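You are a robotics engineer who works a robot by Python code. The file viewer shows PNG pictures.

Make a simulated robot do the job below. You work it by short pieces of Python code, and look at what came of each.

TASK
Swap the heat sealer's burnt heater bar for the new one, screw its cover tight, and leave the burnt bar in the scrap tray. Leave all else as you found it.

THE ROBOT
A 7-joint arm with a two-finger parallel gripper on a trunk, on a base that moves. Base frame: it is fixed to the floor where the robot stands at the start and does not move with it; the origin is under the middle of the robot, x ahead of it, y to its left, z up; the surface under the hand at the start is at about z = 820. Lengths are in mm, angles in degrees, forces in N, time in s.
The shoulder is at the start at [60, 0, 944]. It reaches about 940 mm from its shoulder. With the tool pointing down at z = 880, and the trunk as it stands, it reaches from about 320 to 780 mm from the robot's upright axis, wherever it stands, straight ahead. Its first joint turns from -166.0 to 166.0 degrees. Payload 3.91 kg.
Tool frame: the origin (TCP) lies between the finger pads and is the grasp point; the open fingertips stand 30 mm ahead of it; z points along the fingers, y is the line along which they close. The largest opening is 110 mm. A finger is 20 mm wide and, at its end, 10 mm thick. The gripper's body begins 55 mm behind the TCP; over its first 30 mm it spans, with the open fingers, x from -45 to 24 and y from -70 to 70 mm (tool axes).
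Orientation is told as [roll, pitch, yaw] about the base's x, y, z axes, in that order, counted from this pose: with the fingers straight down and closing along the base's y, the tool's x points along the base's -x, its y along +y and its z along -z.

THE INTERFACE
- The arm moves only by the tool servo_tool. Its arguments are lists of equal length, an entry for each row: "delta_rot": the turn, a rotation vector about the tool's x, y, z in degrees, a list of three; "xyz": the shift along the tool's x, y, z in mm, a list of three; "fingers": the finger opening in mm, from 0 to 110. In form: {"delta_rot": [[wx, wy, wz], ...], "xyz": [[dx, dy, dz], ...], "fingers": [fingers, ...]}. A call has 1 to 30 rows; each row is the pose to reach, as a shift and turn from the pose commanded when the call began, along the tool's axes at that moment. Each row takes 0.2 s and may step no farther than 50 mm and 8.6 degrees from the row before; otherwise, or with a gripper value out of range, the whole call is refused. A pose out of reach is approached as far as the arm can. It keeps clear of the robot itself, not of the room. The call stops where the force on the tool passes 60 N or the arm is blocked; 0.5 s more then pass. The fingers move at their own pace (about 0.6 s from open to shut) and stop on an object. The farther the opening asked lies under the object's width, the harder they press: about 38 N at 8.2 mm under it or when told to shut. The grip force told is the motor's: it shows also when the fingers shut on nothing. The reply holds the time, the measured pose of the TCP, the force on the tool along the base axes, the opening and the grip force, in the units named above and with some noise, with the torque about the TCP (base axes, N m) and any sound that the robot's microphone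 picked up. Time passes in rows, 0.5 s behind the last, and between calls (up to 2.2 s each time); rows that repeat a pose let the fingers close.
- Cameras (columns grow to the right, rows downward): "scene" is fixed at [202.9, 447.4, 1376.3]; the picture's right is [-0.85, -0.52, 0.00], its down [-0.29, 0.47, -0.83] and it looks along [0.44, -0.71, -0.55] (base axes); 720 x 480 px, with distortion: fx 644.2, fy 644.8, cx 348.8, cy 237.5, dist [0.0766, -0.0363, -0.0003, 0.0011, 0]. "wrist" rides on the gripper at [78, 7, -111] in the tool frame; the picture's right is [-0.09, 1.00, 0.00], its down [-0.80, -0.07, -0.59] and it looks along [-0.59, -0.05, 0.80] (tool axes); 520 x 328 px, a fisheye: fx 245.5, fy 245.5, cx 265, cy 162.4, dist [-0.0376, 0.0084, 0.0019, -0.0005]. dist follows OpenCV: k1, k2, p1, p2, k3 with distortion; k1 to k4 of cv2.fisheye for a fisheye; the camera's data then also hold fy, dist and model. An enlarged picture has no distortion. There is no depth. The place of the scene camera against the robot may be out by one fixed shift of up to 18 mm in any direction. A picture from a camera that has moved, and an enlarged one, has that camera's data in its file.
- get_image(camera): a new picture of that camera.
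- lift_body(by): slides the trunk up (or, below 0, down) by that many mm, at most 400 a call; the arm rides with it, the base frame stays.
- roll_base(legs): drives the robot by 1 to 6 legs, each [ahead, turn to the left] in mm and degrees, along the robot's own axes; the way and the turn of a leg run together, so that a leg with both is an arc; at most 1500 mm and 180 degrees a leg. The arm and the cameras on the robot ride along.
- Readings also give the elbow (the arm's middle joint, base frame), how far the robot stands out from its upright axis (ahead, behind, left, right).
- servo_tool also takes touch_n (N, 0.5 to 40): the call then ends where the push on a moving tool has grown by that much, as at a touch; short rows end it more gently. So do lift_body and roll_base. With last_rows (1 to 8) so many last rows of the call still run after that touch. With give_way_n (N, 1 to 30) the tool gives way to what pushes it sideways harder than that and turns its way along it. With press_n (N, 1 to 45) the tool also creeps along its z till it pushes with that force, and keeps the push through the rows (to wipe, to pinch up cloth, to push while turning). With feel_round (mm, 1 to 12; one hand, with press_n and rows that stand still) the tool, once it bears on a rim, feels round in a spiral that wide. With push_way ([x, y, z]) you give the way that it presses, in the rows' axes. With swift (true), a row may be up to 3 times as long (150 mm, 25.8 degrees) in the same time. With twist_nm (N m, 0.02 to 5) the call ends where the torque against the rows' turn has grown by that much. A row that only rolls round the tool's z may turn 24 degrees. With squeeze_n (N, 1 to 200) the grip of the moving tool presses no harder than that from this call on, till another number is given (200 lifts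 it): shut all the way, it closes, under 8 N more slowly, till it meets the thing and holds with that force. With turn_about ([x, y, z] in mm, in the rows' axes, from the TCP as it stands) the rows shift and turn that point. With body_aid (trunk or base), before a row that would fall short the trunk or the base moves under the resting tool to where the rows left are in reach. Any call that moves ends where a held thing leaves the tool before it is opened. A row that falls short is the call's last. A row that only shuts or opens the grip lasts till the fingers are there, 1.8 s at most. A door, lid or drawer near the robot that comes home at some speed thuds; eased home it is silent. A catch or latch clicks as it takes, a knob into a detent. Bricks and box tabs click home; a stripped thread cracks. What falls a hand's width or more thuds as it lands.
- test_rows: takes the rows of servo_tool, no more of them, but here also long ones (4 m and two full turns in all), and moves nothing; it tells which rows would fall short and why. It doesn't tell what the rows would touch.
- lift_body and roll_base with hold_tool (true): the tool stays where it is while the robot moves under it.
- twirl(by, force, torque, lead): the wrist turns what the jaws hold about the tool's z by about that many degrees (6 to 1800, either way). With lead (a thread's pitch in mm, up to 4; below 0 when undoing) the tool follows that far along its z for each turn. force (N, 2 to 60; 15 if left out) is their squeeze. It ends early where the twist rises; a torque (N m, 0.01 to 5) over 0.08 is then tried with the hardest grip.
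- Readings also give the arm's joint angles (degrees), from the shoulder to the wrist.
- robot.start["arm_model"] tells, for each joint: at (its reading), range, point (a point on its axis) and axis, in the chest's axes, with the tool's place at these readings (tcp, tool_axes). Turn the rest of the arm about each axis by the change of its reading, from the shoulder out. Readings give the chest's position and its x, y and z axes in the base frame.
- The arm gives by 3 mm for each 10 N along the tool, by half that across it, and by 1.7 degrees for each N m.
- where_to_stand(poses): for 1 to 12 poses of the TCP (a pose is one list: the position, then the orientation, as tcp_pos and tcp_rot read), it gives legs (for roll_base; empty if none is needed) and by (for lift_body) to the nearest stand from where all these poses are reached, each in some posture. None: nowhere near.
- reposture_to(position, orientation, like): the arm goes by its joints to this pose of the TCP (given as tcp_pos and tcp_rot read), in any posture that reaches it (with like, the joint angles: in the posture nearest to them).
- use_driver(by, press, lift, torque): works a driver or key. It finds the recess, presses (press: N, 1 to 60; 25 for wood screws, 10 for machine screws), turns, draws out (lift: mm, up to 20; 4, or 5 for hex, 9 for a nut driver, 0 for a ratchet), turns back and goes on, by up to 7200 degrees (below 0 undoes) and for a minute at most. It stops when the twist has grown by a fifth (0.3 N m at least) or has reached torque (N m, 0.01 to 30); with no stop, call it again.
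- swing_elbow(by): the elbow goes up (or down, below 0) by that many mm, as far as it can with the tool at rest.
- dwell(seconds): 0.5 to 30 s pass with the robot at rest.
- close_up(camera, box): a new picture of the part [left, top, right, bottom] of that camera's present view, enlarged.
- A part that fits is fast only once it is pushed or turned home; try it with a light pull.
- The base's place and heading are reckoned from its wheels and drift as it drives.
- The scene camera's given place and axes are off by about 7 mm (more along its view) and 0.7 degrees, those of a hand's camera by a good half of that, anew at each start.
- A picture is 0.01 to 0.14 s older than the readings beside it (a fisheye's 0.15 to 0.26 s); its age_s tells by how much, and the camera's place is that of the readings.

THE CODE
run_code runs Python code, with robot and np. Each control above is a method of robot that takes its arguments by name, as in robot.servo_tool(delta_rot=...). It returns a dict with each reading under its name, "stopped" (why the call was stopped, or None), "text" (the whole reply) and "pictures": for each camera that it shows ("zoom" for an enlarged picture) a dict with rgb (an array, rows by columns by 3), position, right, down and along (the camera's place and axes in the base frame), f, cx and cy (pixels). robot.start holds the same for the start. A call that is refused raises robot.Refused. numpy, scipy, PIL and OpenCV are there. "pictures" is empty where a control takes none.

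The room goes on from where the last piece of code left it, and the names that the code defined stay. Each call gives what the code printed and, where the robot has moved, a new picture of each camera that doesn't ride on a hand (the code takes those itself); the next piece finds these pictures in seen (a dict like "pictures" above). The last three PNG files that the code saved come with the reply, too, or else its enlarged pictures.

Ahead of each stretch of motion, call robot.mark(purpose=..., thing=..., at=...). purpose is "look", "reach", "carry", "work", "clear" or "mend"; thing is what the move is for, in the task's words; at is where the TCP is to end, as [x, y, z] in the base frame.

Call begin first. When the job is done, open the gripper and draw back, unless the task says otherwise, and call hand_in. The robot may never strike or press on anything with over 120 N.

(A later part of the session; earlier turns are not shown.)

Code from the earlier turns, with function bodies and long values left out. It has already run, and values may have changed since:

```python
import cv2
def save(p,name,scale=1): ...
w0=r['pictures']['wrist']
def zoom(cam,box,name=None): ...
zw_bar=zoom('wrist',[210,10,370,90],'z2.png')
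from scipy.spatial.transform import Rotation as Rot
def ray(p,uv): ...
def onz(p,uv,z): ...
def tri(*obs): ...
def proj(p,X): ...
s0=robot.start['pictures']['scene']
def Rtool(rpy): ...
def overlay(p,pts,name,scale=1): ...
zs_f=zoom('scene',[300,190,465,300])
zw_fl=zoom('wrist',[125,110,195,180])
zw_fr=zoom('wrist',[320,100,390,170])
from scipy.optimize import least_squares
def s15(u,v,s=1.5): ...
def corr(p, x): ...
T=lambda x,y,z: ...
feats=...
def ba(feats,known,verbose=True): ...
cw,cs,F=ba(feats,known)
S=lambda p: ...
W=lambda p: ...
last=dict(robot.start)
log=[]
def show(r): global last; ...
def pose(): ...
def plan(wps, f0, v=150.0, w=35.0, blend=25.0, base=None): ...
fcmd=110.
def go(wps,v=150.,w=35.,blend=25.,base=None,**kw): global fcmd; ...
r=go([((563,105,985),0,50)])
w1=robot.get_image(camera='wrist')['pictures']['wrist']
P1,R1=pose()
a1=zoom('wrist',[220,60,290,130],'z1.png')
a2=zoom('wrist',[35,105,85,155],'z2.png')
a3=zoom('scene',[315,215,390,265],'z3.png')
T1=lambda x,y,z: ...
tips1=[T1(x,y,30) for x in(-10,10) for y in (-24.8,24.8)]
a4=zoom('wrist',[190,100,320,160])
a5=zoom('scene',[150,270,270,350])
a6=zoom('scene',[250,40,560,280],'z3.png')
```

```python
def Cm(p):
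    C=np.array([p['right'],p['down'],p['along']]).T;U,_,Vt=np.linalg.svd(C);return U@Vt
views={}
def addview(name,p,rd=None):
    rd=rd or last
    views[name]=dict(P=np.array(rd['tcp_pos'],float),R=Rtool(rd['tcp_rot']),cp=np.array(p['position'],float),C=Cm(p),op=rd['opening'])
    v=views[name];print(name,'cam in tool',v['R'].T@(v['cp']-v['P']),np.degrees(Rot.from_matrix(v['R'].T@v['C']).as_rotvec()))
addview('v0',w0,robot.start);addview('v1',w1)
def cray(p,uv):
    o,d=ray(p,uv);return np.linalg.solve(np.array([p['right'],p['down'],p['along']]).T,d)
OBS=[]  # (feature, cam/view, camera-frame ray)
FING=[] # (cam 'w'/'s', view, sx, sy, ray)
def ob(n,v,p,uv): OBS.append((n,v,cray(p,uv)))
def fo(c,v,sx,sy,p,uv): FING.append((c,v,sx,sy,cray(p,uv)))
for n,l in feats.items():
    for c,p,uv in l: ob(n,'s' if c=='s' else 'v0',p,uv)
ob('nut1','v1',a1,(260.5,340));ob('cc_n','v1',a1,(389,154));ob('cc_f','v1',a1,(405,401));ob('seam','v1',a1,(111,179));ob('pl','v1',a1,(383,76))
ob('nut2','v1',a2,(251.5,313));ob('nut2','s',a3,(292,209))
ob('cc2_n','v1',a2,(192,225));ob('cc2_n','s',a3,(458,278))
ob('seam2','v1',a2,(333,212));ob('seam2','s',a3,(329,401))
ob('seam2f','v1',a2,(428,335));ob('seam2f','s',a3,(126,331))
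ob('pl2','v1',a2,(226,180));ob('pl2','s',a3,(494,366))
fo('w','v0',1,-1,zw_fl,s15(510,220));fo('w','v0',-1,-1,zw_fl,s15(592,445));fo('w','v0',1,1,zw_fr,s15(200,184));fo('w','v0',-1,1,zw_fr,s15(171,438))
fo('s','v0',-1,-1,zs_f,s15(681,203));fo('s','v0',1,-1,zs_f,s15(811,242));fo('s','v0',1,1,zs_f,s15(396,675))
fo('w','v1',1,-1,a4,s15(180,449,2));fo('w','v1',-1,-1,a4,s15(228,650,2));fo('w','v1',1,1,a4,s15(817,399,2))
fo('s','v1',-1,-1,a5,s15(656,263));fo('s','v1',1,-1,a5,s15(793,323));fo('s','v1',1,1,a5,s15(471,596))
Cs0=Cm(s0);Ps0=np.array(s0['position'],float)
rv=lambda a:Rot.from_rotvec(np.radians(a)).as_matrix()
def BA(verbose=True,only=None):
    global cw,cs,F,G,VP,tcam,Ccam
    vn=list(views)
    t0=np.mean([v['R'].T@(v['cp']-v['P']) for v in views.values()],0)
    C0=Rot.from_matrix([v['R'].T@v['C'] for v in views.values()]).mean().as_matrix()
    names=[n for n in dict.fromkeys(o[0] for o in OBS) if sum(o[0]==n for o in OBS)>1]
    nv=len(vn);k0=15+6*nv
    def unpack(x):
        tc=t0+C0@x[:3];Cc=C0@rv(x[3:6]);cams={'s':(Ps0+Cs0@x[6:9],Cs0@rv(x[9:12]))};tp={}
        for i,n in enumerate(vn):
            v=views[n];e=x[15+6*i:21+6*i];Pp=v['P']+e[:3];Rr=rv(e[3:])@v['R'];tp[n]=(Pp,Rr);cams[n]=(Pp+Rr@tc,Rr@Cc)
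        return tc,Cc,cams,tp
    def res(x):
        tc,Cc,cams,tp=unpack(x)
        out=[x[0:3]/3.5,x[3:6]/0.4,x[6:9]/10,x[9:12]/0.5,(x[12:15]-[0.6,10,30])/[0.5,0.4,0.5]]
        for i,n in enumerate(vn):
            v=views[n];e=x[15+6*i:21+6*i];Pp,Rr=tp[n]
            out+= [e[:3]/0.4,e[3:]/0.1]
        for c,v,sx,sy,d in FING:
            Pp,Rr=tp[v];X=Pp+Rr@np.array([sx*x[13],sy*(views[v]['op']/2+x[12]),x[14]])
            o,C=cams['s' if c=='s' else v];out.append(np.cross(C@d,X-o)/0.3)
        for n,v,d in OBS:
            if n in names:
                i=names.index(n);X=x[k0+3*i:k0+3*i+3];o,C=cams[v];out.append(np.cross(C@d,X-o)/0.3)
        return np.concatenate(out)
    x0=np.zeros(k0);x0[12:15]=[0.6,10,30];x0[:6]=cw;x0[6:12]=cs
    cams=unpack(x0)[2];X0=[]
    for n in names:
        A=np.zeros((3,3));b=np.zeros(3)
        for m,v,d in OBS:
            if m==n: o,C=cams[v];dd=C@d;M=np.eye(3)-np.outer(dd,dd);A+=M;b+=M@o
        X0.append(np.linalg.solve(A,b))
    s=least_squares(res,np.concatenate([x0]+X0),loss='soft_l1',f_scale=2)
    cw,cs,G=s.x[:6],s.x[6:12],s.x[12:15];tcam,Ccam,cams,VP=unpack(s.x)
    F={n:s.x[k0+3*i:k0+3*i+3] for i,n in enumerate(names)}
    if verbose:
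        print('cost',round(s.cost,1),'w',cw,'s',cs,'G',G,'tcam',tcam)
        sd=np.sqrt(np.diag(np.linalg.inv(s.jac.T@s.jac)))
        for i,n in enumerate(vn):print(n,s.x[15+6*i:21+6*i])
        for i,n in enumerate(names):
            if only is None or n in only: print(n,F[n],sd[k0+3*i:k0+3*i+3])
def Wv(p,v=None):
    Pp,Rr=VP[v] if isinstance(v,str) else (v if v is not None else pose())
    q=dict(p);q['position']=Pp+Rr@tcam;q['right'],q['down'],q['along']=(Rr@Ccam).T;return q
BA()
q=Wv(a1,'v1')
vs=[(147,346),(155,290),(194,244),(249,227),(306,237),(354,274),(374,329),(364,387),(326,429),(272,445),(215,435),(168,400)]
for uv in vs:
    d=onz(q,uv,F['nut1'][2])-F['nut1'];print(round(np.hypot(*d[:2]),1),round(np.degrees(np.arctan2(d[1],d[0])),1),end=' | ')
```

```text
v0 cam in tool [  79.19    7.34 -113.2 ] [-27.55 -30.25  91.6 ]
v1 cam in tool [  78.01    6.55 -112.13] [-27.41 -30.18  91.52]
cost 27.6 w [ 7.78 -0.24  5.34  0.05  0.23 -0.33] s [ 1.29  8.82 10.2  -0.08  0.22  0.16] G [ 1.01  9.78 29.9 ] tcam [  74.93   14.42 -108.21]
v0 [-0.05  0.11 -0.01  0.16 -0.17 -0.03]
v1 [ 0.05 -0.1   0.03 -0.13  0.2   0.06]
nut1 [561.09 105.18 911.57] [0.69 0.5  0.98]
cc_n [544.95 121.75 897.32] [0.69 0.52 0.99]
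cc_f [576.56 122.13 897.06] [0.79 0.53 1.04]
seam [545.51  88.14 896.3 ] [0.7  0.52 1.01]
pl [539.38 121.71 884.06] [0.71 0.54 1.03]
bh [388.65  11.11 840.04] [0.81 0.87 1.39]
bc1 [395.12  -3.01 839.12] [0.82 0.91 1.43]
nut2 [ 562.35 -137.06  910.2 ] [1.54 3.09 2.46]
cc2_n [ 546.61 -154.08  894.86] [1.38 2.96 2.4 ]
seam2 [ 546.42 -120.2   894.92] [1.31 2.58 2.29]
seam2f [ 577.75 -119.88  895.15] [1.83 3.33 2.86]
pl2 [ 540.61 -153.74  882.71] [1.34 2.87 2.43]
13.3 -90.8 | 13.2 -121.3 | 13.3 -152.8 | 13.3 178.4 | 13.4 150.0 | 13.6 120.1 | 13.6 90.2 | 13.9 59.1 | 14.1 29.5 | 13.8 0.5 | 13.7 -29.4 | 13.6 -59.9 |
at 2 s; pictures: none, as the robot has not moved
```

```python
def onx(p,uv,x):
    o,d=ray(p,uv); return o+d*(x-o[0])/d[0]
b1=zoom('scene',[320,120,440,250],'z1.png')
b2=zoom('wrist',[0,105,70,195],'z2.png')
b3=zoom('scene',[100,130,310,300],'z3.png')
```

```text
at 2 s; pictures: z1.png, z2.png, z3.png
```

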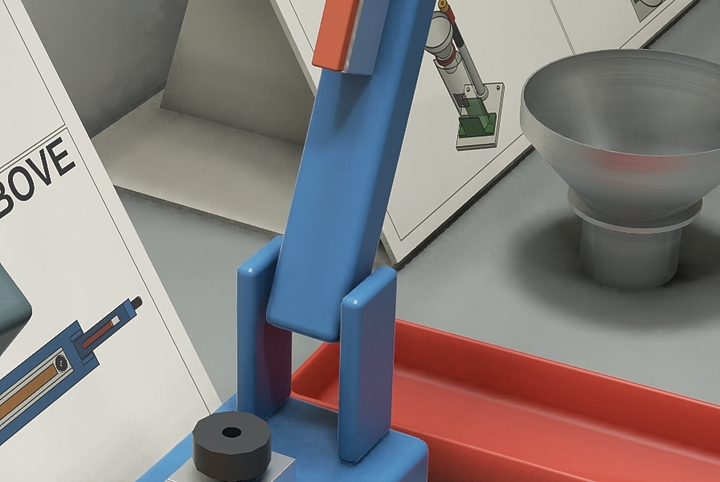

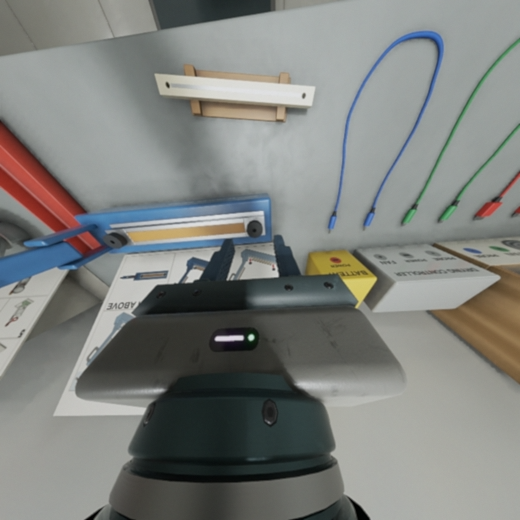

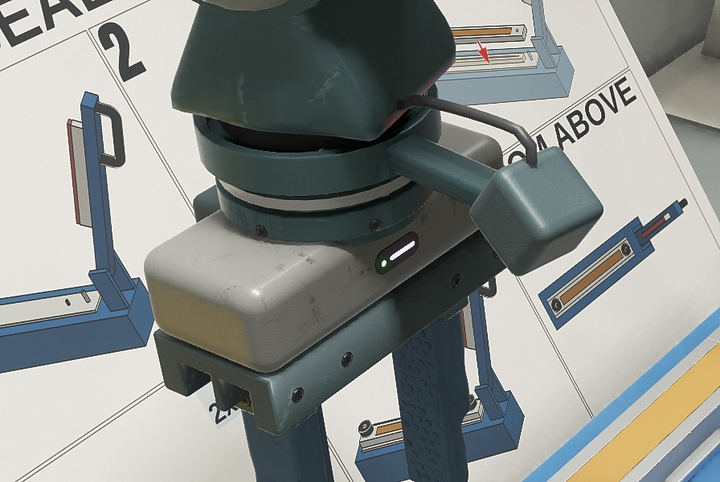

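```python
S=lambda p:corr(p,cs)
for nm,p,uv in [('arm bottom front',b1,(302,331)),('arm face under pad',b1,(345,130)),('pad bottom',b1,(327,68)),('pad high',a6,(325,58))]:
    print(nm,onx(S(p),uv,562.5))
c=onz(S(b1),(348,463),880);print('cheek foot',c,'top',onx(S(b1),(351,298),c[0]))
c=onz(S(b1),(390,432),880);print('cheek rear foot',c)
f=onz(S(s0),(137,423),820);print('card foot',f)
print('card top right',tri((S(s0),(251,46)),(Wv(b2,'v1'),(53,415))))
for nm,uv in [('tray',(537,247)),('tray',(524,272)),('tray',(386,205))]: print(nm,onz(S(s0),uv,845))
print('tray foot',onz(S(s0),(520,287),820))
print('sealer foot',onz(S(s0),(240,447),820),onz(S(s0),(396,276),820), 'top', onz(S(s0),(238,410),880))
print('bar holes',onz(Wv(zw_bar,'v0'),(74,286),840),onz(Wv(zw_bar,'v0'),(422,304),840))
for uv in [(388,140),(415,155),(386,70),(410,37)]: print('cable',onz(Wv(w0,'v0'),uv,822))
```

```text
arm bottom front [ 562.5  -184.86  925.81]
arm face under pad [ 562.5  -212.63  992.46]
pad bottom [ 562.5  -198.99 1021.21]
pad high [ 562.5  -234.78 1097.74]
cheek foot [ 540.2  -180.42  880.  ] top [ 540.2  -179.16  948.91]
cheek rear foot [ 536.92 -205.87  880.  ]
card foot [635.65 163.81 820.  ]
card top right (array([ 789.99, -256.63, 1083.13]), [0.13, 0.13])
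tray [ 369.25 -338.44  845.  ]
tray [ 365.45 -271.79  845.  ]
tray [ 606.51 -330.08  845.  ]
tray foot [ 366.74 -270.5   820.  ]
sealer foot [523.02 132.24 820.  ] [ 521.48 -204.77  820.  ] top [516.86 134.36 880.  ]
bar holes [388.46  11.05 840.  ] [410.86 184.44 840.  ]
cable [571.29 281.8  822.  ]
cable [611.95 360.26 822.  ]
cable [432.91 255.68 822.  ]
cable [370.73 298.39 822.  ]
at 2 s; pictures: none, as the robot has not moved
```

```python
robot.mark(purpose='reach',thing='near thumb nut of the cover',at=[561.1,105.2,930.5])
r=go([((561.1,105.2,930.5),-15,38)],v=80,w=25)
c1=zoom('wrist',[215,105,295,165],'z1.png');addview('v2',c1)
c2=zoom('scene',[160,305,295,395],'z2.png')
overlay(Wv(c1),[F['nut1'],F['cc_n'],F['seam'],F['pl']],'z1.png',1.5)
```

```text
{'stopped': None, 'time_s': 3.9, 'tcp_pos': [562.0, 104.8, 931.2], 'tcp_rot': [-0.2, 0.0, -14.8], 'force': [-0.1, 0.0, 0.5], 'wrist_torque': [0.03, -0.03, -0.03], 'opening': 37.4, 'grip_force': 0.2, 'joint angles': [-8.8, 24.3, 4.1, 95.1, -2.2, 60.7, 28.3], "joints allow a turn about the tool's z of": [190.0, -250.0]}
v2 cam in tool [  78.72    7.46 -111.83] [-27.67 -30.21  91.4 ]
at 4 s; pictures: scene, z2.png, z1.png
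```

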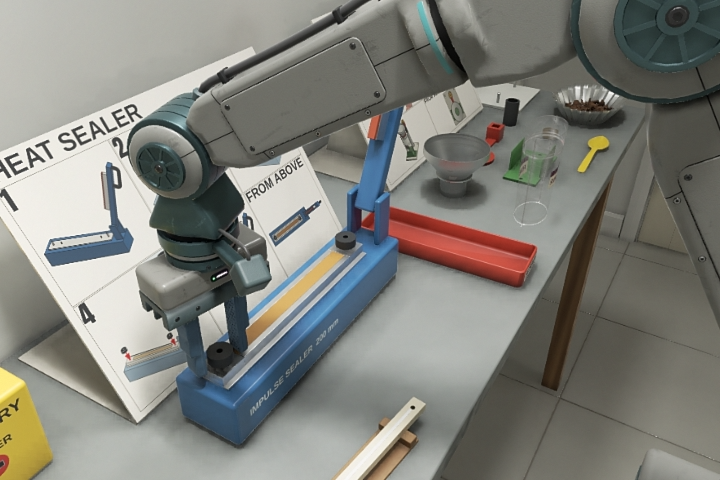

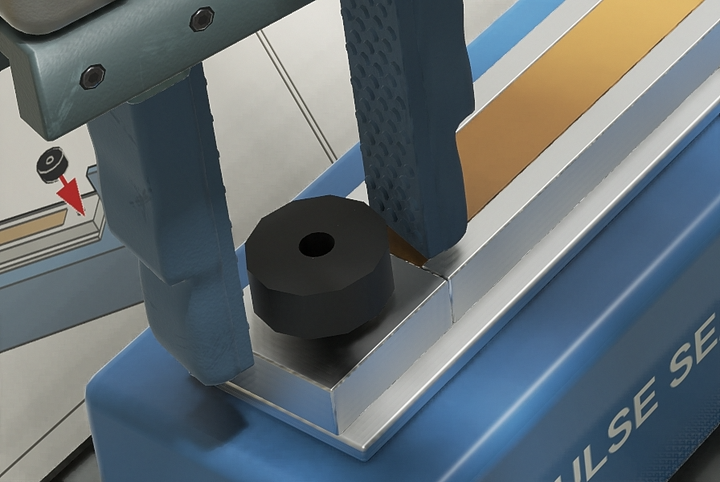

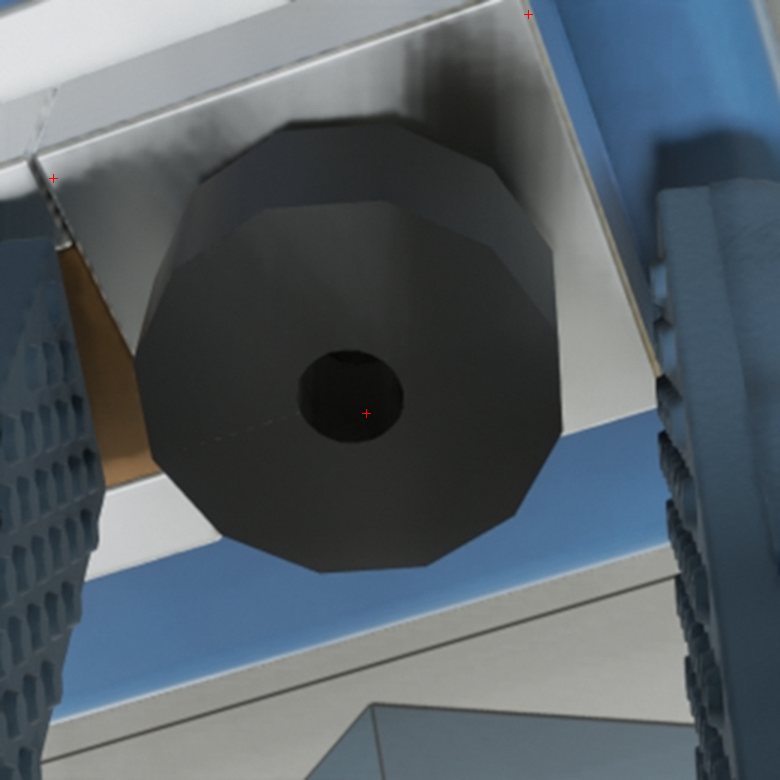

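```python
ob('nut1','v2',c1,s15(351,396));ob('seam','v2',c1,s15(33,158))
fo('w','v2',1,-1,c1,s15(54,236));fo('w','v2',-1,-1,c1,s15(106,492));fo('w','v2',1,1,c1,s15(658,189))
fo('s','v2',1,-1,c2,(427,260));fo('s','v2',1,1,c2,(254,367))
BA()
def intool(p,uv,ztool):
    d=Ccam@cray(p,uv);return tcam+d*(ztool-tcam[2])/d[2]
Pp,Rr=VP['v2'];print(Rr.T@(F['nut1']-Pp))
```

```text
cost 34.4 w [ 7.71  0.45  5.28  0.25  0.16 -0.32] s [-0.47  9.36 12.3  -0.04  0.41  0.11] G [ 0.99  9.8  29.91] tcam [  74.47   14.48 -108.4 ]
v0 [ 0.04  0.13 -0.01  0.17 -0.19 -0.04]
v1 [-0.59 -0.36  0.27 -0.15  0.35  0.05]
v2 [ 0.51  0.22 -0.24 -0.   -0.01  0.02]
nut1 [559.82 105.08 912.48] [0.59 0.4  0.9 ]
cc_n [543.78 121.52 898.36] [0.6  0.42 0.9 ]
cc_f [575.17 121.88 898.11] [0.69 0.44 0.94]
seam [544.13  88.11 897.47] [0.57 0.42 0.91]
pl [538.17 121.48 885.21] [0.62 0.44 0.93]
bh [388.1   11.44 841.58] [0.69 0.83 1.3 ]
bc1 [394.51  -2.61 840.7 ] [0.71 0.87 1.33]
nut2 [ 561.4  -137.23  910.6 ] [1.49 3.04 2.38]
cc2_n [ 545.52 -153.98  895.56] [1.32 2.91 2.32]
seam2 [ 545.32 -120.07  895.67] [1.25 2.55 2.22]
seam2f [ 576.67 -119.99  895.61] [1.79 3.28 2.79]
pl2 [ 539.43 -153.49  883.58] [1.28 2.83 2.35]
[ 2.62 -0.56 18.48]
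at 4 s; pictures: none, as the robot has not moved
```

```python
LEVEL=[['nut1','nut2'],['cc_n','cc_f','cc2_n','seam2','seam2f','seam'],['pl','pl2'],['bh','bc1']]
ALPHA=0.5
def vpose(v,t0,C0,alpha):
    Rc=v['C']@C0.T;Pc=v['cp']-Rc@t0
    Rr=Rot.from_matrix([v['R'],Rc]).mean([1-alpha+1e-6,alpha+1e-6]).as_matrix()
    return v['P']*(1-alpha)+Pc*alpha,Rr
def BA(verbose=True,only=None,alpha=None):
    global cw,cs,F,G,VP,tcam,Ccam,t0,C0
    alpha=ALPHA if alpha is None else alpha
    vn=list(views)
    t0=np.mean([v['R'].T@(v['cp']-v['P']) for v in views.values()],0)
    C0=Rot.from_matrix([v['R'].T@v['C'] for v in views.values()]).mean().as_matrix()
    vp0={n:vpose(views[n],t0,C0,alpha) for n in vn}
    names=[n for n in dict.fromkeys(o[0] for o in OBS) if sum(o[0]==n for o in OBS)>1]
    nv=len(vn);k0=15+6*nv
    def unpack(x):
        tc=t0+C0@x[:3];Cc=C0@rv(x[3:6]);cams={'s':(Ps0+Cs0@x[6:9],Cs0@rv(x[9:12]))};tp={}
        for i,n in enumerate(vn):
            e=x[15+6*i:21+6*i];Pp=vp0[n][0]+e[:3];Rr=rv(e[3:])@vp0[n][1];tp[n]=(Pp,Rr);cams[n]=(Pp+Rr@tc,Rr@Cc)
        return tc,Cc,cams,tp
    def res(x):
        tc,Cc,cams,tp=unpack(x)
        out=[x[0:3]/3.5,x[3:6]/0.4,x[6:9]/10,x[9:12]/0.5,(x[12:15]-[0.6,10,30])/[0.5,0.4,0.5]]
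        for i,n in enumerate(vn):
            e=x[15+6*i:21+6*i];out+= [e[:3]/0.4,e[3:]/0.1]
        for c,v,sx,sy,d in FING:
            Pp,Rr=tp[v];X=Pp+Rr@np.array([sx*x[13],sy*(views[v]['op']/2+x[12]),x[14]])
            o,C=cams['s' if c=='s' else v];dd=C@d;e=X-o;out.append((e-dd*(dd@e))/0.3)
        for n,v,d in OBS:
            if n in names:
                i=names.index(n);X=x[k0+3*i:k0+3*i+3];o,C=cams[v];dd=C@d;e=X-o;out.append((e-dd*(dd@e)/(dd@dd))/0.3)
        for g in LEVEL:
            z=np.array([x[k0+3*names.index(n)+2] for n in g if n in names]);out.append((z-z.mean())/0.3)
        return np.concatenate(out)
    x0=np.zeros(k0);x0[12:15]=[0.6,10,30];x0[:6]=cw;x0[6:12]=cs
    cams=unpack(x0)[2];X0=[]
    for n in names:
        A=np.zeros((3,3));b=np.zeros(3)
        for m,v,d in OBS:
            if m==n: o,C=cams[v];dd=C@d;M=np.eye(3)-np.outer(dd,dd);A+=M;b+=M@o
        X0.append(np.linalg.solve(A,b))
    s=least_squares(res,np.concatenate([x0]+X0),loss='soft_l1',f_scale=2)
    cw,cs,G=s.x[:6],s.x[6:12],s.x[12:15];tcam,Ccam,cams,VP=unpack(s.x)
    F={n:s.x[k0+3*i:k0+3*i+3] for i,n in enumerate(names)}
    if verbose:
        print('cost',round(s.cost,1),'w',cw,'s',cs,'G',G,'tcam',tcam)
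        sd=np.sqrt(np.diag(np.linalg.inv(s.jac.T@s.jac)))
        for i,n in enumerate(vn):print(n,s.x[15+6*i:21+6*i])
        for i,n in enumerate(names):
            if only is None or n in only: print(n,F[n],sd[k0+3*i:k0+3*i+3])
FING=[(c,v,sx,sy,d/np.linalg.norm(d)) for c,v,sx,sy,d in FING]
def cray(p,uv):
    o,d=ray(p,uv);d=np.linalg.solve(np.array([p['right'],p['down'],p['along']]).T,d);return d/np.linalg.norm(d)
for a in (0,1,0.5):
    BA(only=['nut1','nut2','cc_n','pl'],alpha=a);Pp,Rr=VP['v2'];print('   nut in tool',Rr.T@(F['nut1']-Pp))
```

```text
cost 35.9 w [ 7.89  0.46  5.29  0.26  0.09 -0.31] s [-0.05 10.18 12.31  0.05  0.36  0.06] G [ 1.    9.81 29.91] tcam [  74.44   14.66 -108.4 ]
v0 [ 0.04  0.17 -0.    0.18 -0.19  0.  ]
v1 [-0.58 -0.35  0.27 -0.19  0.37  0.01]
v2 [ 0.5   0.17 -0.24 -0.01 -0.01  0.02]
nut1 [559.85 105.01 912.42] [0.58 0.39 0.87]
cc_n [543.97 121.41 897.94] [0.57 0.42 0.84]
pl [538.15 121.4  885.21] [0.61 0.43 0.91]
nut2 [ 560.46 -135.25  912.43] [0.88 1.52 0.94]
   nut in tool [ 2.58 -0.57 18.55]
cost 33.1 w [ 8.    0.73  5.1   0.34  0.05 -0.29] s [ 0.06  8.53  9.58 -0.07  0.38  0.04] G [ 1.07  9.83 29.92] tcam [  74.32   14.76 -108.71]
v0 [ 0.04  0.09 -0.07  0.13 -0.18  0.  ]
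v1 [-0.48  0.15  0.27 -0.12  0.33 -0.  ]
v2 [ 0.42 -0.24 -0.17 -0.02 -0.01  0.03]
nut1 [560.36 104.84 911.6 ] [0.56 0.38 0.88]
cc_n [544.42 121.3  897.06] [0.55 0.41 0.84]
pl [538.55 121.29 884.29] [0.59 0.42 0.91]
nut2 [ 560.7 -136.4  911.6] [0.86 1.5  0.94]
   nut in tool [ 2.21 -0.77 18.98]
cost 34.0 w [ 7.94  0.59  5.19  0.3   0.08 -0.3 ] s [ 0.01  9.34 10.94 -0.02  0.37  0.05] G [ 1.03  9.82 29.91] tcam [  74.38   14.71 -108.56]
v0 [ 0.04  0.13 -0.04  0.15 -0.18  0.  ]
v1 [-0.53 -0.1   0.27 -0.15  0.35  0.01]
v2 [ 0.46 -0.03 -0.2  -0.01 -0.01  0.02]
nut1 [560.1  104.93 912.01] [0.57 0.37 0.87]
cc_n [544.2  121.36 897.51] [0.56 0.4  0.84]
pl [538.35 121.35 884.75] [0.6  0.42 0.91]
nut2 [ 560.58 -135.81  912.01] [0.87 1.51 0.94]
   nut in tool [ 2.4  -0.67 18.76]
at 4 s; pictures: none, as the robot has not moved
```

```python
r=show(robot.servo_tool(xyz=[[2.0,-0.55,0.2]],delta_rot=[[0,0,0]],fingers=[33]));fcmd=33
robot.mark(purpose='work',thing='near thumb nut of the cover',at=[560.2,105,932])
r=show(robot.twirl(by=-360,force=25,lead=-1.0));print(r['text'])
d1=zoom('wrist',[215,105,295,165]);save(d1,'z1.png',1.5)
d2=zoom('scene',[160,305,295,395],'z2.png')
```

```text
{'stopped': None, 'time_s': 4.6, 'tcp_pos': [561.1, 103.6, 931.0], 'tcp_rot': [-0.2, 0.0, -14.8], 'force': [-0.9, 0.3, 0.5], 'wrist_torque': [0.0, -0.02, 0.01], 'opening': 32.7, 'grip_force': 0.0, 'joint angles': [-8.8, 24.0, 4.1, 95.7, -2.2, 60.5, 28.4], "joints allow a turn about the tool's z of": [190.0, -250.0]}
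{'stopped': None, 'time_s': 17.0, 'tcp_pos': [560.2, 105.8, 933.8], 'tcp_rot': [0.5, 0.2, 164.9], 'force': [-0.2, 0.2, -0.6], 'mean force': [-0.51, 0.48, -2.17], 'wrist_torque': [0.02, -0.01, -0.01], 'opening': 39.8, 'grip_force': 0.2, 'joint angles': [23.8, 32.0, 50.4, 95.4, -27.1, 65.7, -131.1], 'fingers rolled': -360.0, 'strokes': 3}
time_s: 17.0
tcp_pos: [560.2, 105.8, 933.8]
tcp_rot: [0.5, 0.2, 164.9]
force: [-0.2, 0.2, -0.6]
mean force: [-0.51, 0.48, -2.17]
wrist_torque: [0.02, -0.01, -0.01]
opening: 39.8
grip_force: 0.2
joint angles: [23.8, 32.0, 50.4, 95.4, -27.1, 65.7, -131.1]
elbow: [273.4, -59.8, 1256.0]
trunk travel left (down, up): [-389.0, 221.0]
robot x, y, heading: [1.0, 2.8, 0.1]
stands out: [661.0, 250.0, 258.0, 258.0]
chest position: [0.7, 0.7, 943.6]
chest axes: [[1.0, 0.0, -0.0001], [0.0, 1.0, -0.0001], [0.0001, 0.0001, 1.0]]
fingers rolled: -360.0
strokes: 3
at 17 s; pictures: scene, z1.png, z2.png
```

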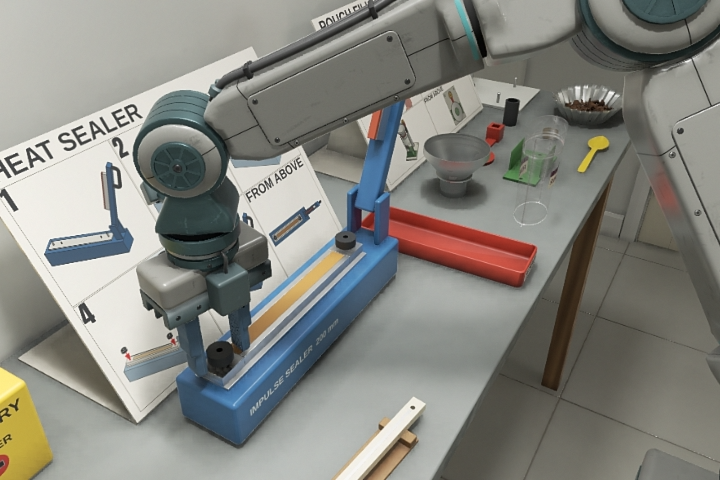

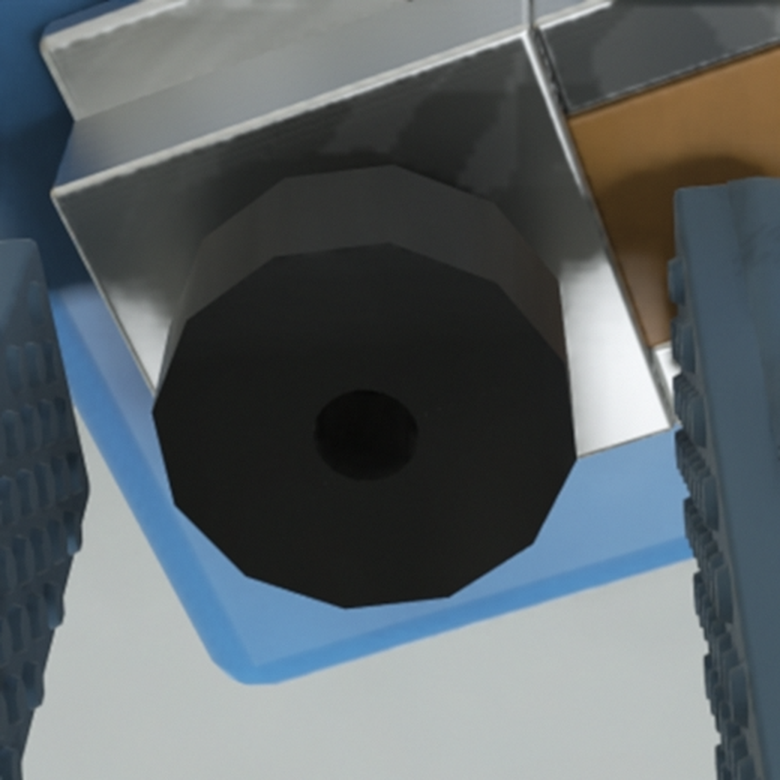

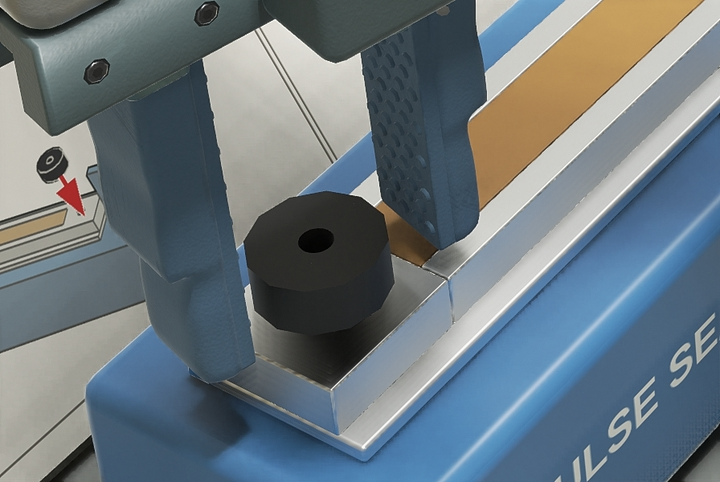

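```python
addview('v3',d1)
ob('cc_f','v3',d1,s15(52,190));ob('nut1b','v3',d1,s15(366,434));ob('nut1b','s',d2,(316,240.5));ob('seam','v3',d1,s15(673,428))
fo('w','v3',1,-1,d1,s15(36,238));fo('w','v3',-1,-1,d1,s15(90,492));fo('w','v3',1,1,d1,s15(676,187))
fo('s','v3',-1,1,d2,(438,251));fo('s','v3',-1,-1,d2,(255,364))
BA()
Pp,Rr=VP['v3'];print('   nut in tool',Rr.T@(F['nut1b']-Pp))
def holec(p,uv,r=30,thr=None):
    g=p['rgb'].astype(float).mean(2);u,v=int(uv[0]),int(uv[1]);s=cv2.GaussianBlur(g[v-r:v+r+1,u-r:u+r+1],(0,0),1)
    t=thr or (s[r,r]+np.median(np.r_[s[0],s[-1],s[:,0],s[:,-1]]))/2
    n,l=cv2.connectedComponents((s<t).astype(np.uint8));m=l==l[r,r];yy,xx=np.nonzero(m);return np.array([xx.mean()+u-r,yy.mean()+v-r]),m.sum()
h0=holec(c2,(317,244));h1=holec(d2,(316,241));print(h0,h1,onx(S(c2),h0[0],F['nut1'][0]),onx(S(d2),h1[0],F['nut1'][0]))
```

```text
v3 cam in tool [  78.85    8.08 -111.96] [-27.65 -30.16  91.51]
cost 37.8 w [ 7.65  0.67  5.45  0.3   0.08 -0.28] s [ 0.49  8.77 11.84 -0.07  0.33  0.07] G [ 0.94  9.79 29.92] tcam [  74.25   14.64 -108.29]
v0 [ 0.04  0.17 -0.03  0.19 -0.19  0.01]
v1 [-0.68 -0.03  0.42 -0.14  0.38 -0.01]
v2 [ 0.41 -0.01 -0.16 -0.01 -0.01  0.02]
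v3 [ 0.11 -0.13 -0.17 -0.01 -0.    0.02]
nut1 [559.91 104.94 912.36] [0.45 0.31 0.79]
cc_n [544.05 121.36 897.88] [0.41 0.34 0.7 ]
cc_f [575.56 121.75 897.7 ] [0.39 0.32 0.67]
seam [543.98  88.13 897.73] [0.34 0.3  0.66]
pl [538.21 121.36 885.15] [0.47 0.35 0.8 ]
bh [387.89  11.34 841.63] [0.62 0.74 1.08]
bc1 [394.14  -2.39 841.5 ] [0.63 0.77 1.08]
nut2 [ 560.25 -135.07  912.35] [0.79 1.37 0.85]
cc2_n [ 544.29 -151.36  897.71] [0.74 1.29 0.73]
seam2 [ 544.18 -117.82  897.71] [0.68 1.11 0.73]
seam2f [ 575.23 -117.57  897.75] [0.75 1.14 0.73]
pl2 [ 538.52 -151.65  885.18] [0.78 1.39 0.86]
nut1b [559.55 105.08 913.81] [0.4  0.36 0.69]
   nut in tool [-0.7   0.14 19.68]
(array([316.12, 244.2 ]), np.int64(682)) (array([315.5 , 240.23]), np.int64(671)) [559.91 104.78 912.47] [559.91 104.79 913.48]
at 17 s; pictures: none, as the robot has not moved
```

```python
robot.mark(purpose='work',thing='near thumb nut of the cover',at=[560,105,938])
r=show(robot.twirl(by=-1800,force=20,lead=-1.0));print(r['text'])
e1=zoom('wrist',[215,105,295,165]);save(e1,'z1.png',1.5)
e2=zoom('scene',[160,305,295,395],'z2.png')
```

```text
{'stopped': 'it has come off its thread and is still held', 'time_s': 61.8, 'tcp_pos': [560.4, 104.4, 941.2], 'tcp_rot': [0.1, 0.0, -143.9], 'force': [-0.4, 0.5, -0.3], 'wrist_torque': [0.02, 0.01, -0.02], 'opening': 24.3, 'grip_force': 17.5, 'joint angles': [35.3, 43.6, 73.4, 95.2, -43.4, 74.9, -169.9], 'fingers rolled': -1130.0, 'strokes': 7}
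time_s: 61.8
tcp_pos: [560.4, 104.4, 941.2]
tcp_rot: [0.1, 0.0, -143.9]
force: [-0.4, 0.5, -0.3]
wrist_torque: [0.02, 0.01, -0.02]
opening: 24.3
grip_force: 17.5
joint angles: [35.3, 43.6, 73.4, 95.2, -43.4, 74.9, -169.9]
elbow: [302.4, -128.1, 1210.3]
trunk travel left (down, up): [-388.0, 222.0]
robot x, y, heading: [1.0, 2.8, 0.1]
stands out: [652.0, 250.0, 258.0, 258.0]
chest position: [0.7, 0.6, 943.0]
chest axes: [[1.0, 0.0, -0.0001], [0.0, 1.0, -0.0001], [0.0001, 0.0001, 1.0]]
fingers rolled: -1130.0
strokes: 7
stopped: it has come off its thread and is still held
at 62 s; pictures: scene, z1.png, z2.png
```

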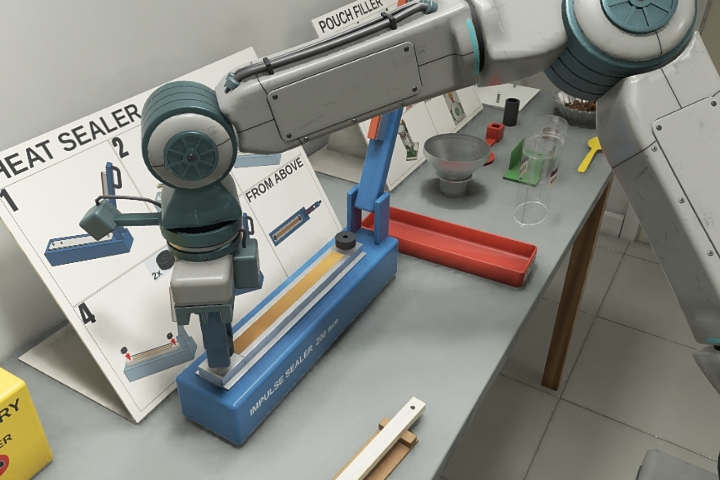

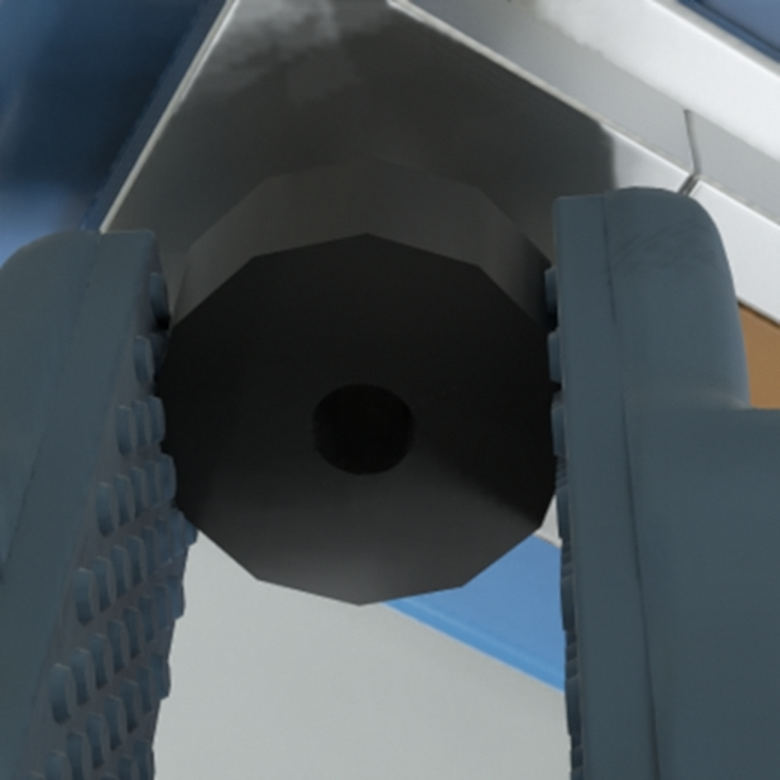

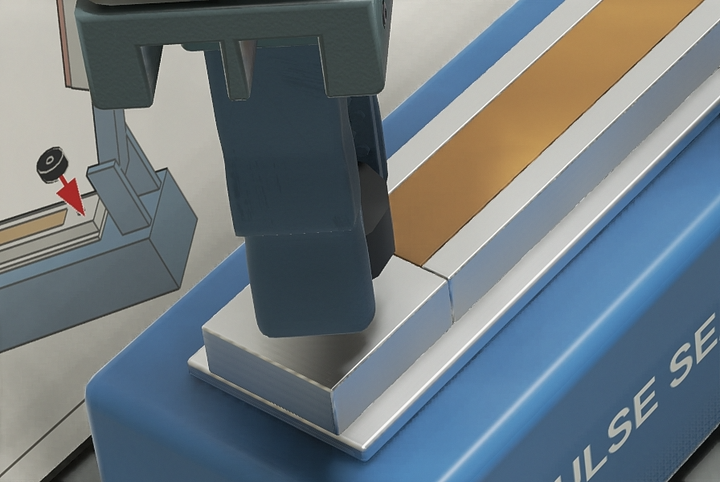

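```python
print('nut in tool',intool(e1,s15(363,429),19.8))
YAW=216.1
def unwrap_yaw(y,ref): return y+360*round((ref-y)/360)
def cur():
    rp=list(last['tcp_rot']);rp[2]=unwrap_yaw(rp[2],YAW);return np.array(last['tcp_pos'],float),np.array(rp,float)
def torows(base,Ks):
    P0,Rb=base[0],Rtool(base[1]);xyz=[];dr=[];prev=np.zeros(3)
    for k in Ks:
        xyz.append((Rb.T@(k[:3]-P0)).round(3).tolist())
        a=np.degrees(Rot.from_matrix(Rb.T@Rtool(k[3:6])).as_rotvec());n=np.linalg.norm(a)
        if n>1:
            b=a*(n-360)/n
            if np.linalg.norm(b-prev)<np.linalg.norm(a-prev):a=b
        prev=a;dr.append(a.round(3).tolist())
    return dict(xyz=xyz,delta_rot=dr,fingers=[float(np.clip(round(k[6],2),0,110)) for k in Ks])
def plan(wps,f0,v=150.,w=35.,blend=25.,base=None):
    base=base if base is not None else cur()
    K=[np.r_[base[0],base[1],f0]]
    for p,rpy,f in wps:
        if np.isscalar(rpy): rpy=[0,0,rpy]
        K.append(np.r_[p,rpy,f])
    K=np.array(K,float)
    dt=np.array([max(np.linalg.norm(b[:3]-a[:3])/v,np.linalg.norm(b[3:6]-a[3:6])/w,0.02) for a,b in zip(K[:-1],K[1:])])
    t=np.r_[0,np.cumsum(dt)]
    lin=lambda s:np.array([np.interp(s,t,K[:,j]) for j in range(7)])
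    def at(s):
        for i in range(1,len(t)-1):
            h=min(blend/v,dt[i-1]/2,dt[i]/2)
            if abs(s-t[i])<h:
                u=(s-t[i]+h)/(2*h); return (1-u)**2*lin(t[i]-h)+2*u*(1-u)*K[i]+u*u*lin(t[i]+h)
        return lin(s)
    n=min(30,max(2,int(np.ceil(t[-1]/0.2))+2))
    sp=np.ones(n)
    if n>=5: sp[0]=sp[-1]=0.3; sp[1]=sp[-2]=0.7
    elif n>=3: sp[0]=sp[-1]=0.6
    ss=np.cumsum(sp)/sp.sum()*t[-1]
    Ks=[at(s) for s in ss]
    return torows(base,Ks),Ks
CMD=None
def go(wps,v=150.,w=40.,blend=25.,base=None,**kw):
    global fcmd,YAW,CMD
    rows,Ks=plan(wps,fcmd,v,w,blend,base)
    r=robot.servo_tool(**rows,**kw); fcmd=rows['fingers'][-1];YAW=Ks[-1][5];CMD=(Ks[-1][:3],Ks[-1][3:6])
    return show(r)
fcmd=0
robot.mark(purpose='carry',thing='near thumb nut of the cover',at=[485,180,856])
r=go([((560.4,104.4,962),208,0),((495,172,950),100,0),((485,180,866),45,0)],squeeze_n=20)
print(r['elbow'])
f1=zoom('wrist',[215,105,295,165]);save(f1,'z1.png',1.5)
```

```text
nut in tool [-0.37 -0.06 19.8 ]
{'stopped': None, 'time_s': 67.0, 'tcp_pos': [484.5, 179.4, 863.4], 'tcp_rot': [0.0, 0.1, 44.9], 'force': [-0.4, 0.6, -0.7], 'wrist_torque': [-0.01, -0.01, 0.03], 'opening': 24.3, 'grip_force': 17.4, 'joint angles': [4.7, 26.0, 34.5, 110.7, -19.2, 49.1, -5.1], "joints allow a turn about the tool's z of": [250.0, -200.0]}
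[256.2, 6.9, 1270.4]
at 67 s; pictures: scene, z1.png
```

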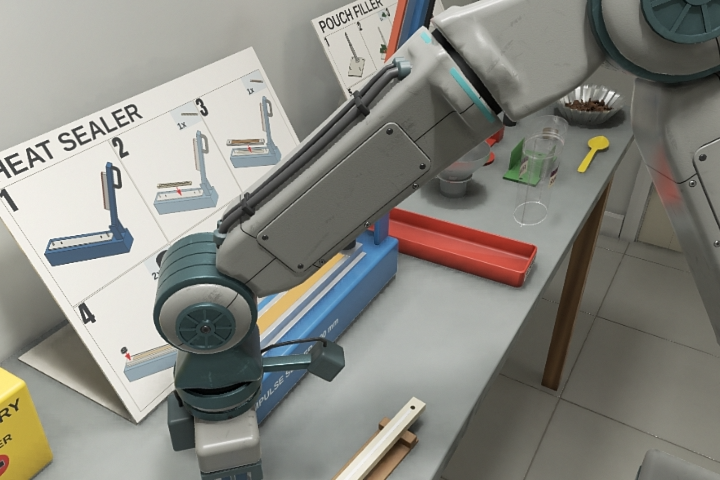

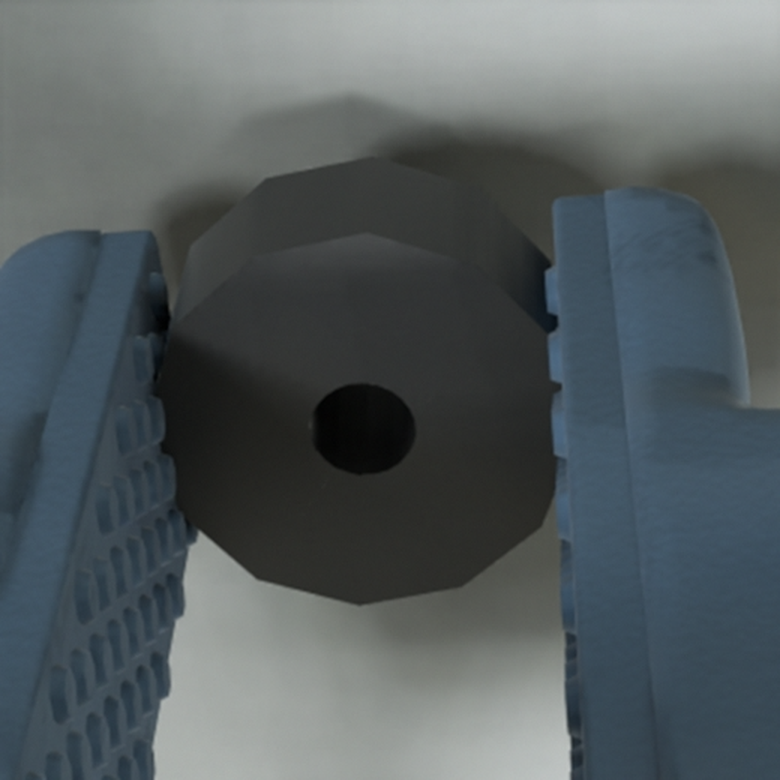

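```python
def down(d,step=1.2,touch=2.5,**kw):
    n=int(np.ceil(abs(d)/step))
    r=robot.servo_tool(xyz=[[0,0,d*(i+1)/n] for i in range(n)],delta_rot=[[0,0,0]]*n,fingers=[fcmd]*n,touch_n=touch,**kw)
    return show(r)
r=down(15)
```

```text
{'stopped': "stopped in row 12: the force on the tool changed by as much as was asked; the commanded pose now lies on the row's line, as far along as the tool got", 'time_s': 70.0, 'tcp_pos': [483.4, 180.5, 853.1], 'tcp_rot': [0.0, 0.0, 45.0], 'force': [0.9, 0.1, 0.7], 'wrist_torque': [-0.02, -0.02, -0.03], 'opening': 24.3, 'grip_force': 17.8, 'joint angles': [4.2, 26.8, 33.9, 111.4, -20.0, 47.6, -4.5], "joints allow a turn about the tool's z of": [250.0, -200.0], 'stopped in row 12': "the force on the tool changed by as much as was asked; the commanded pose now lies on the row's line, as far along as the tool got"}
at 70 s; pictures: scene
```

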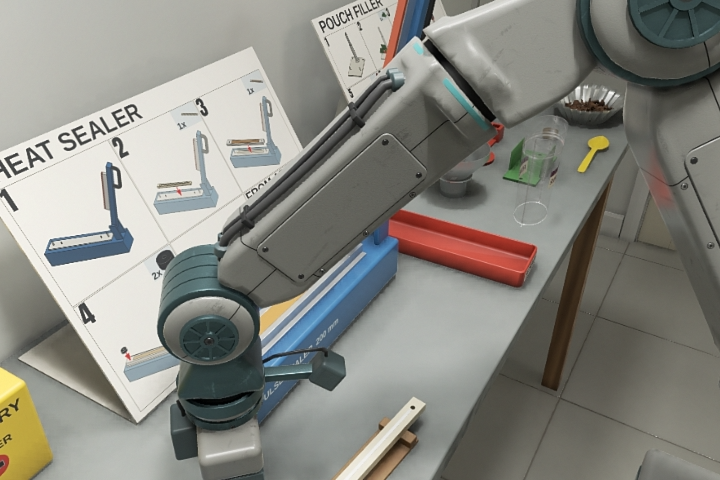

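```python
NUT1_SET=(np.array(last['tcp_pos']),45)
robot.mark(purpose='clear',thing='near thumb nut of the cover',at=[484,180,885])
r=show(robot.servo_tool(xyz=[[0,0,0]],delta_rot=[[0,0,0]],fingers=[36]));fcmd=36
robot.mark(purpose='reach',thing='far thumb nut of the cover',at=[560.3,-135,958])
r=go([((484,180,900),38,36),((490,120,975),-10,36),((550,-100,975),-115,36),((560.3,-135,958),-135,36)],v=170)
print(r['elbow'])
g1=zoom('wrist',[205,70,305,150]);addview('v4',g1);overlay(Wv(g1),[F['nut2'],F['cc2_n'],F['seam2'],F['seam2f']],'z1.png',1.5)
g0=robot.get_image(camera='wrist')['pictures']['wrist'];save(g0,'w1.png',2)
```

```text
{'stopped': None, 'time_s': 70.5, 'tcp_pos': [483.4, 180.6, 852.9], 'tcp_rot': [0.0, 0.1, 45.0], 'force': [-0.4, 1.1, 0.6], 'mean force': [0.25, -0.03, 0.04], 'wrist_torque': [-0.01, -0.01, 0.01], 'opening': 36.4, 'grip_force': 0.0, 'joint angles': [4.2, 26.9, 33.9, 111.4, -20.0, 47.6, -4.5], "joints allow a turn about the tool's z of": [250.0, -200.0]}
{'stopped': None, 'time_s': 76.2, 'tcp_pos': [561.6, -135.0, 956.9], 'tcp_rot': [0.0, 0.0, -135.0], 'force': [0.0, -0.5, -0.3], 'wrist_torque': [-0.04, -0.02, -0.04], 'opening': 36.4, 'grip_force': 0.1, 'joint angles': [13.2, 23.6, -2.6, 91.6, 1.1, 64.9, 119.0], "joints allow a turn about the tool's z of": [60.0, -340.0]}
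[241.5, -42.1, 1275.2]
v4 cam in tool [  77.      7.71 -111.6 ] [-27.6  -30.18  91.59]
at 76 s; pictures: scene, z1.png, w1.png
```

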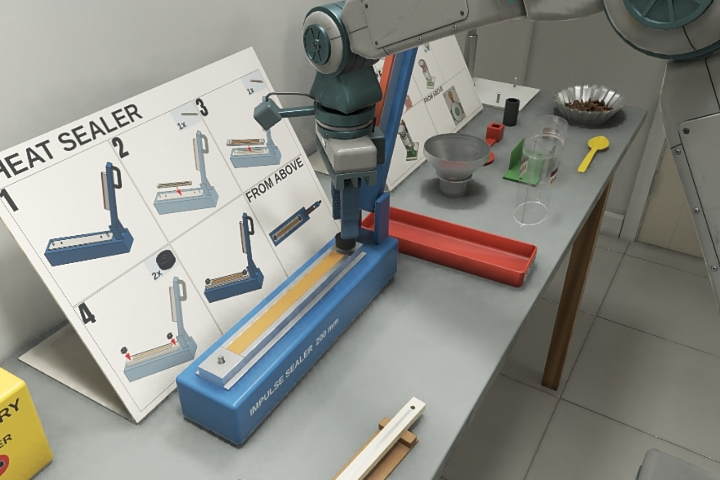

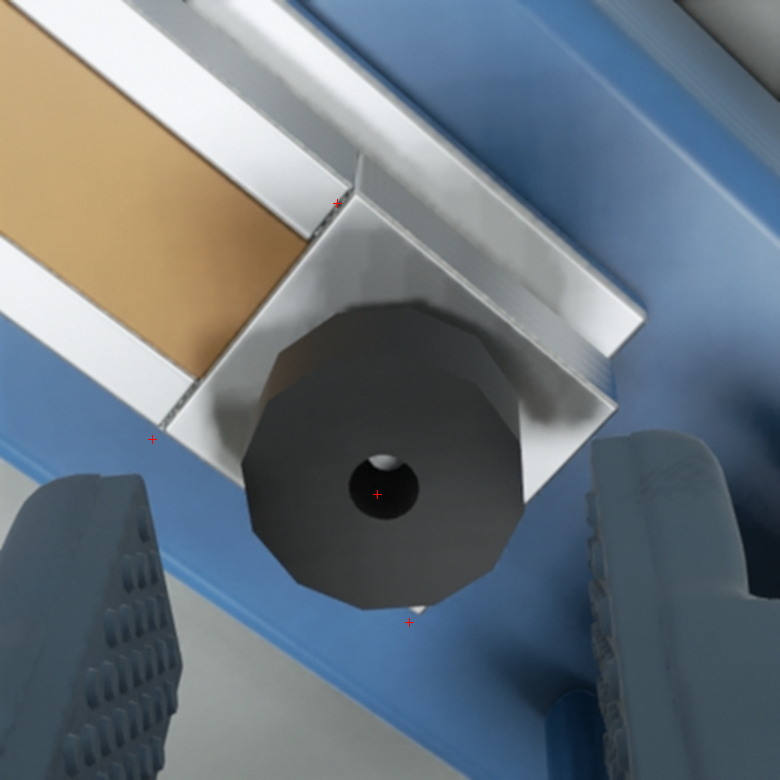

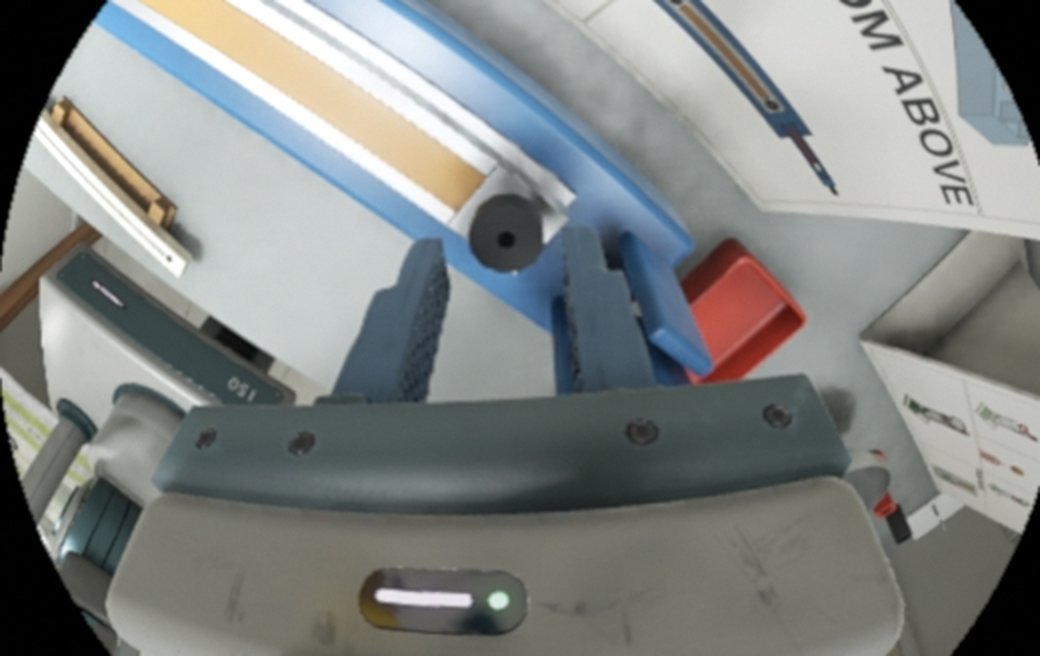

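```python
ob('nut2','v4',g1,s15(384,486));ob('seam2','v4',g1,s15(162,429));ob('seam2f','v4',g1,s15(353,189));ob('cc2_n','v4',g1,s15(418,614))
BA(only=['nut1','nut2','cc_n','cc2_n','seam2','seam2f','pl'])
Pp,Rr=VP['v4'];print(Pp,'   nut in tool',Rr.T@(F['nut2']-Pp))
q=Wv(g1,'v4')
for uv in [(242,463),(253,529),(297,584),(364,610),(435,605),(493,568),(524,508)]:
    d=onz(q,s15(*uv),F['nut2'][2])-F['nut2'];print(round(np.hypot(*d[:2]),1),round(np.degrees(np.arctan2(d[1],d[0])),1),end=' | ')
print()
print('cheek top corners',onz(Wv(g0,'v4'),(330,168),950),onz(Wv(g0,'v4'),(354,186),950))
h1=zoom('scene',[185,335,260,385],'z1.png')
h2=zoom('scene',[280,90,430,260],'z2.png')
```

```text
cost 39.2 w [ 7.55  0.2   5.16  0.2   0.09 -0.37] s [ 1.72  9.56 11.41  0.02  0.22  0.06] G [ 0.93  9.81 29.91] tcam [  74.47   14.66 -108.11]
v0 [ 0.03  0.16 -0.04  0.15 -0.19  0.02]
v1 [-0.53  0.04  0.44 -0.16  0.32  0.03]
v2 [ 0.65 -0.   -0.12 -0.01 -0.01  0.02]
v3 [ 0.16 -0.2  -0.29 -0.02 -0.01  0.02]
v4 [-0.26  0.    0.07  0.    0.02  0.01]
nut1 [560.03 104.91 912.39] [0.4  0.29 0.72]
cc_n [544.25 121.26 897.71] [0.4  0.33 0.69]
pl [538.41 121.24 885.  ] [0.46 0.33 0.79]
nut2 [ 560.89 -135.49  912.44] [0.43 0.49 0.7 ]
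cc2_n [ 545.09 -152.02  897.55] [0.45 0.51 0.69]
seam2 [ 544.97 -118.55  897.48] [0.42 0.45 0.68]
seam2f [ 576.3  -118.49  897.4 ] [0.42 0.46 0.69]
[ 560.97 -135.58  956.69]    nut in tool [ 0.01 -0.13 44.26]
13.4 120.6 | 13.5 150.3 | 13.8 -179.5 | 13.7 -149.7 | 13.8 -120.1 | 13.6 -90.3 | 13.4 -59.9 | 
cheek top corners [ 581.72 -180.2   950.  ] [ 582.76 -204.79  950.  ]
at 76 s; pictures: z1.png, z2.png
```

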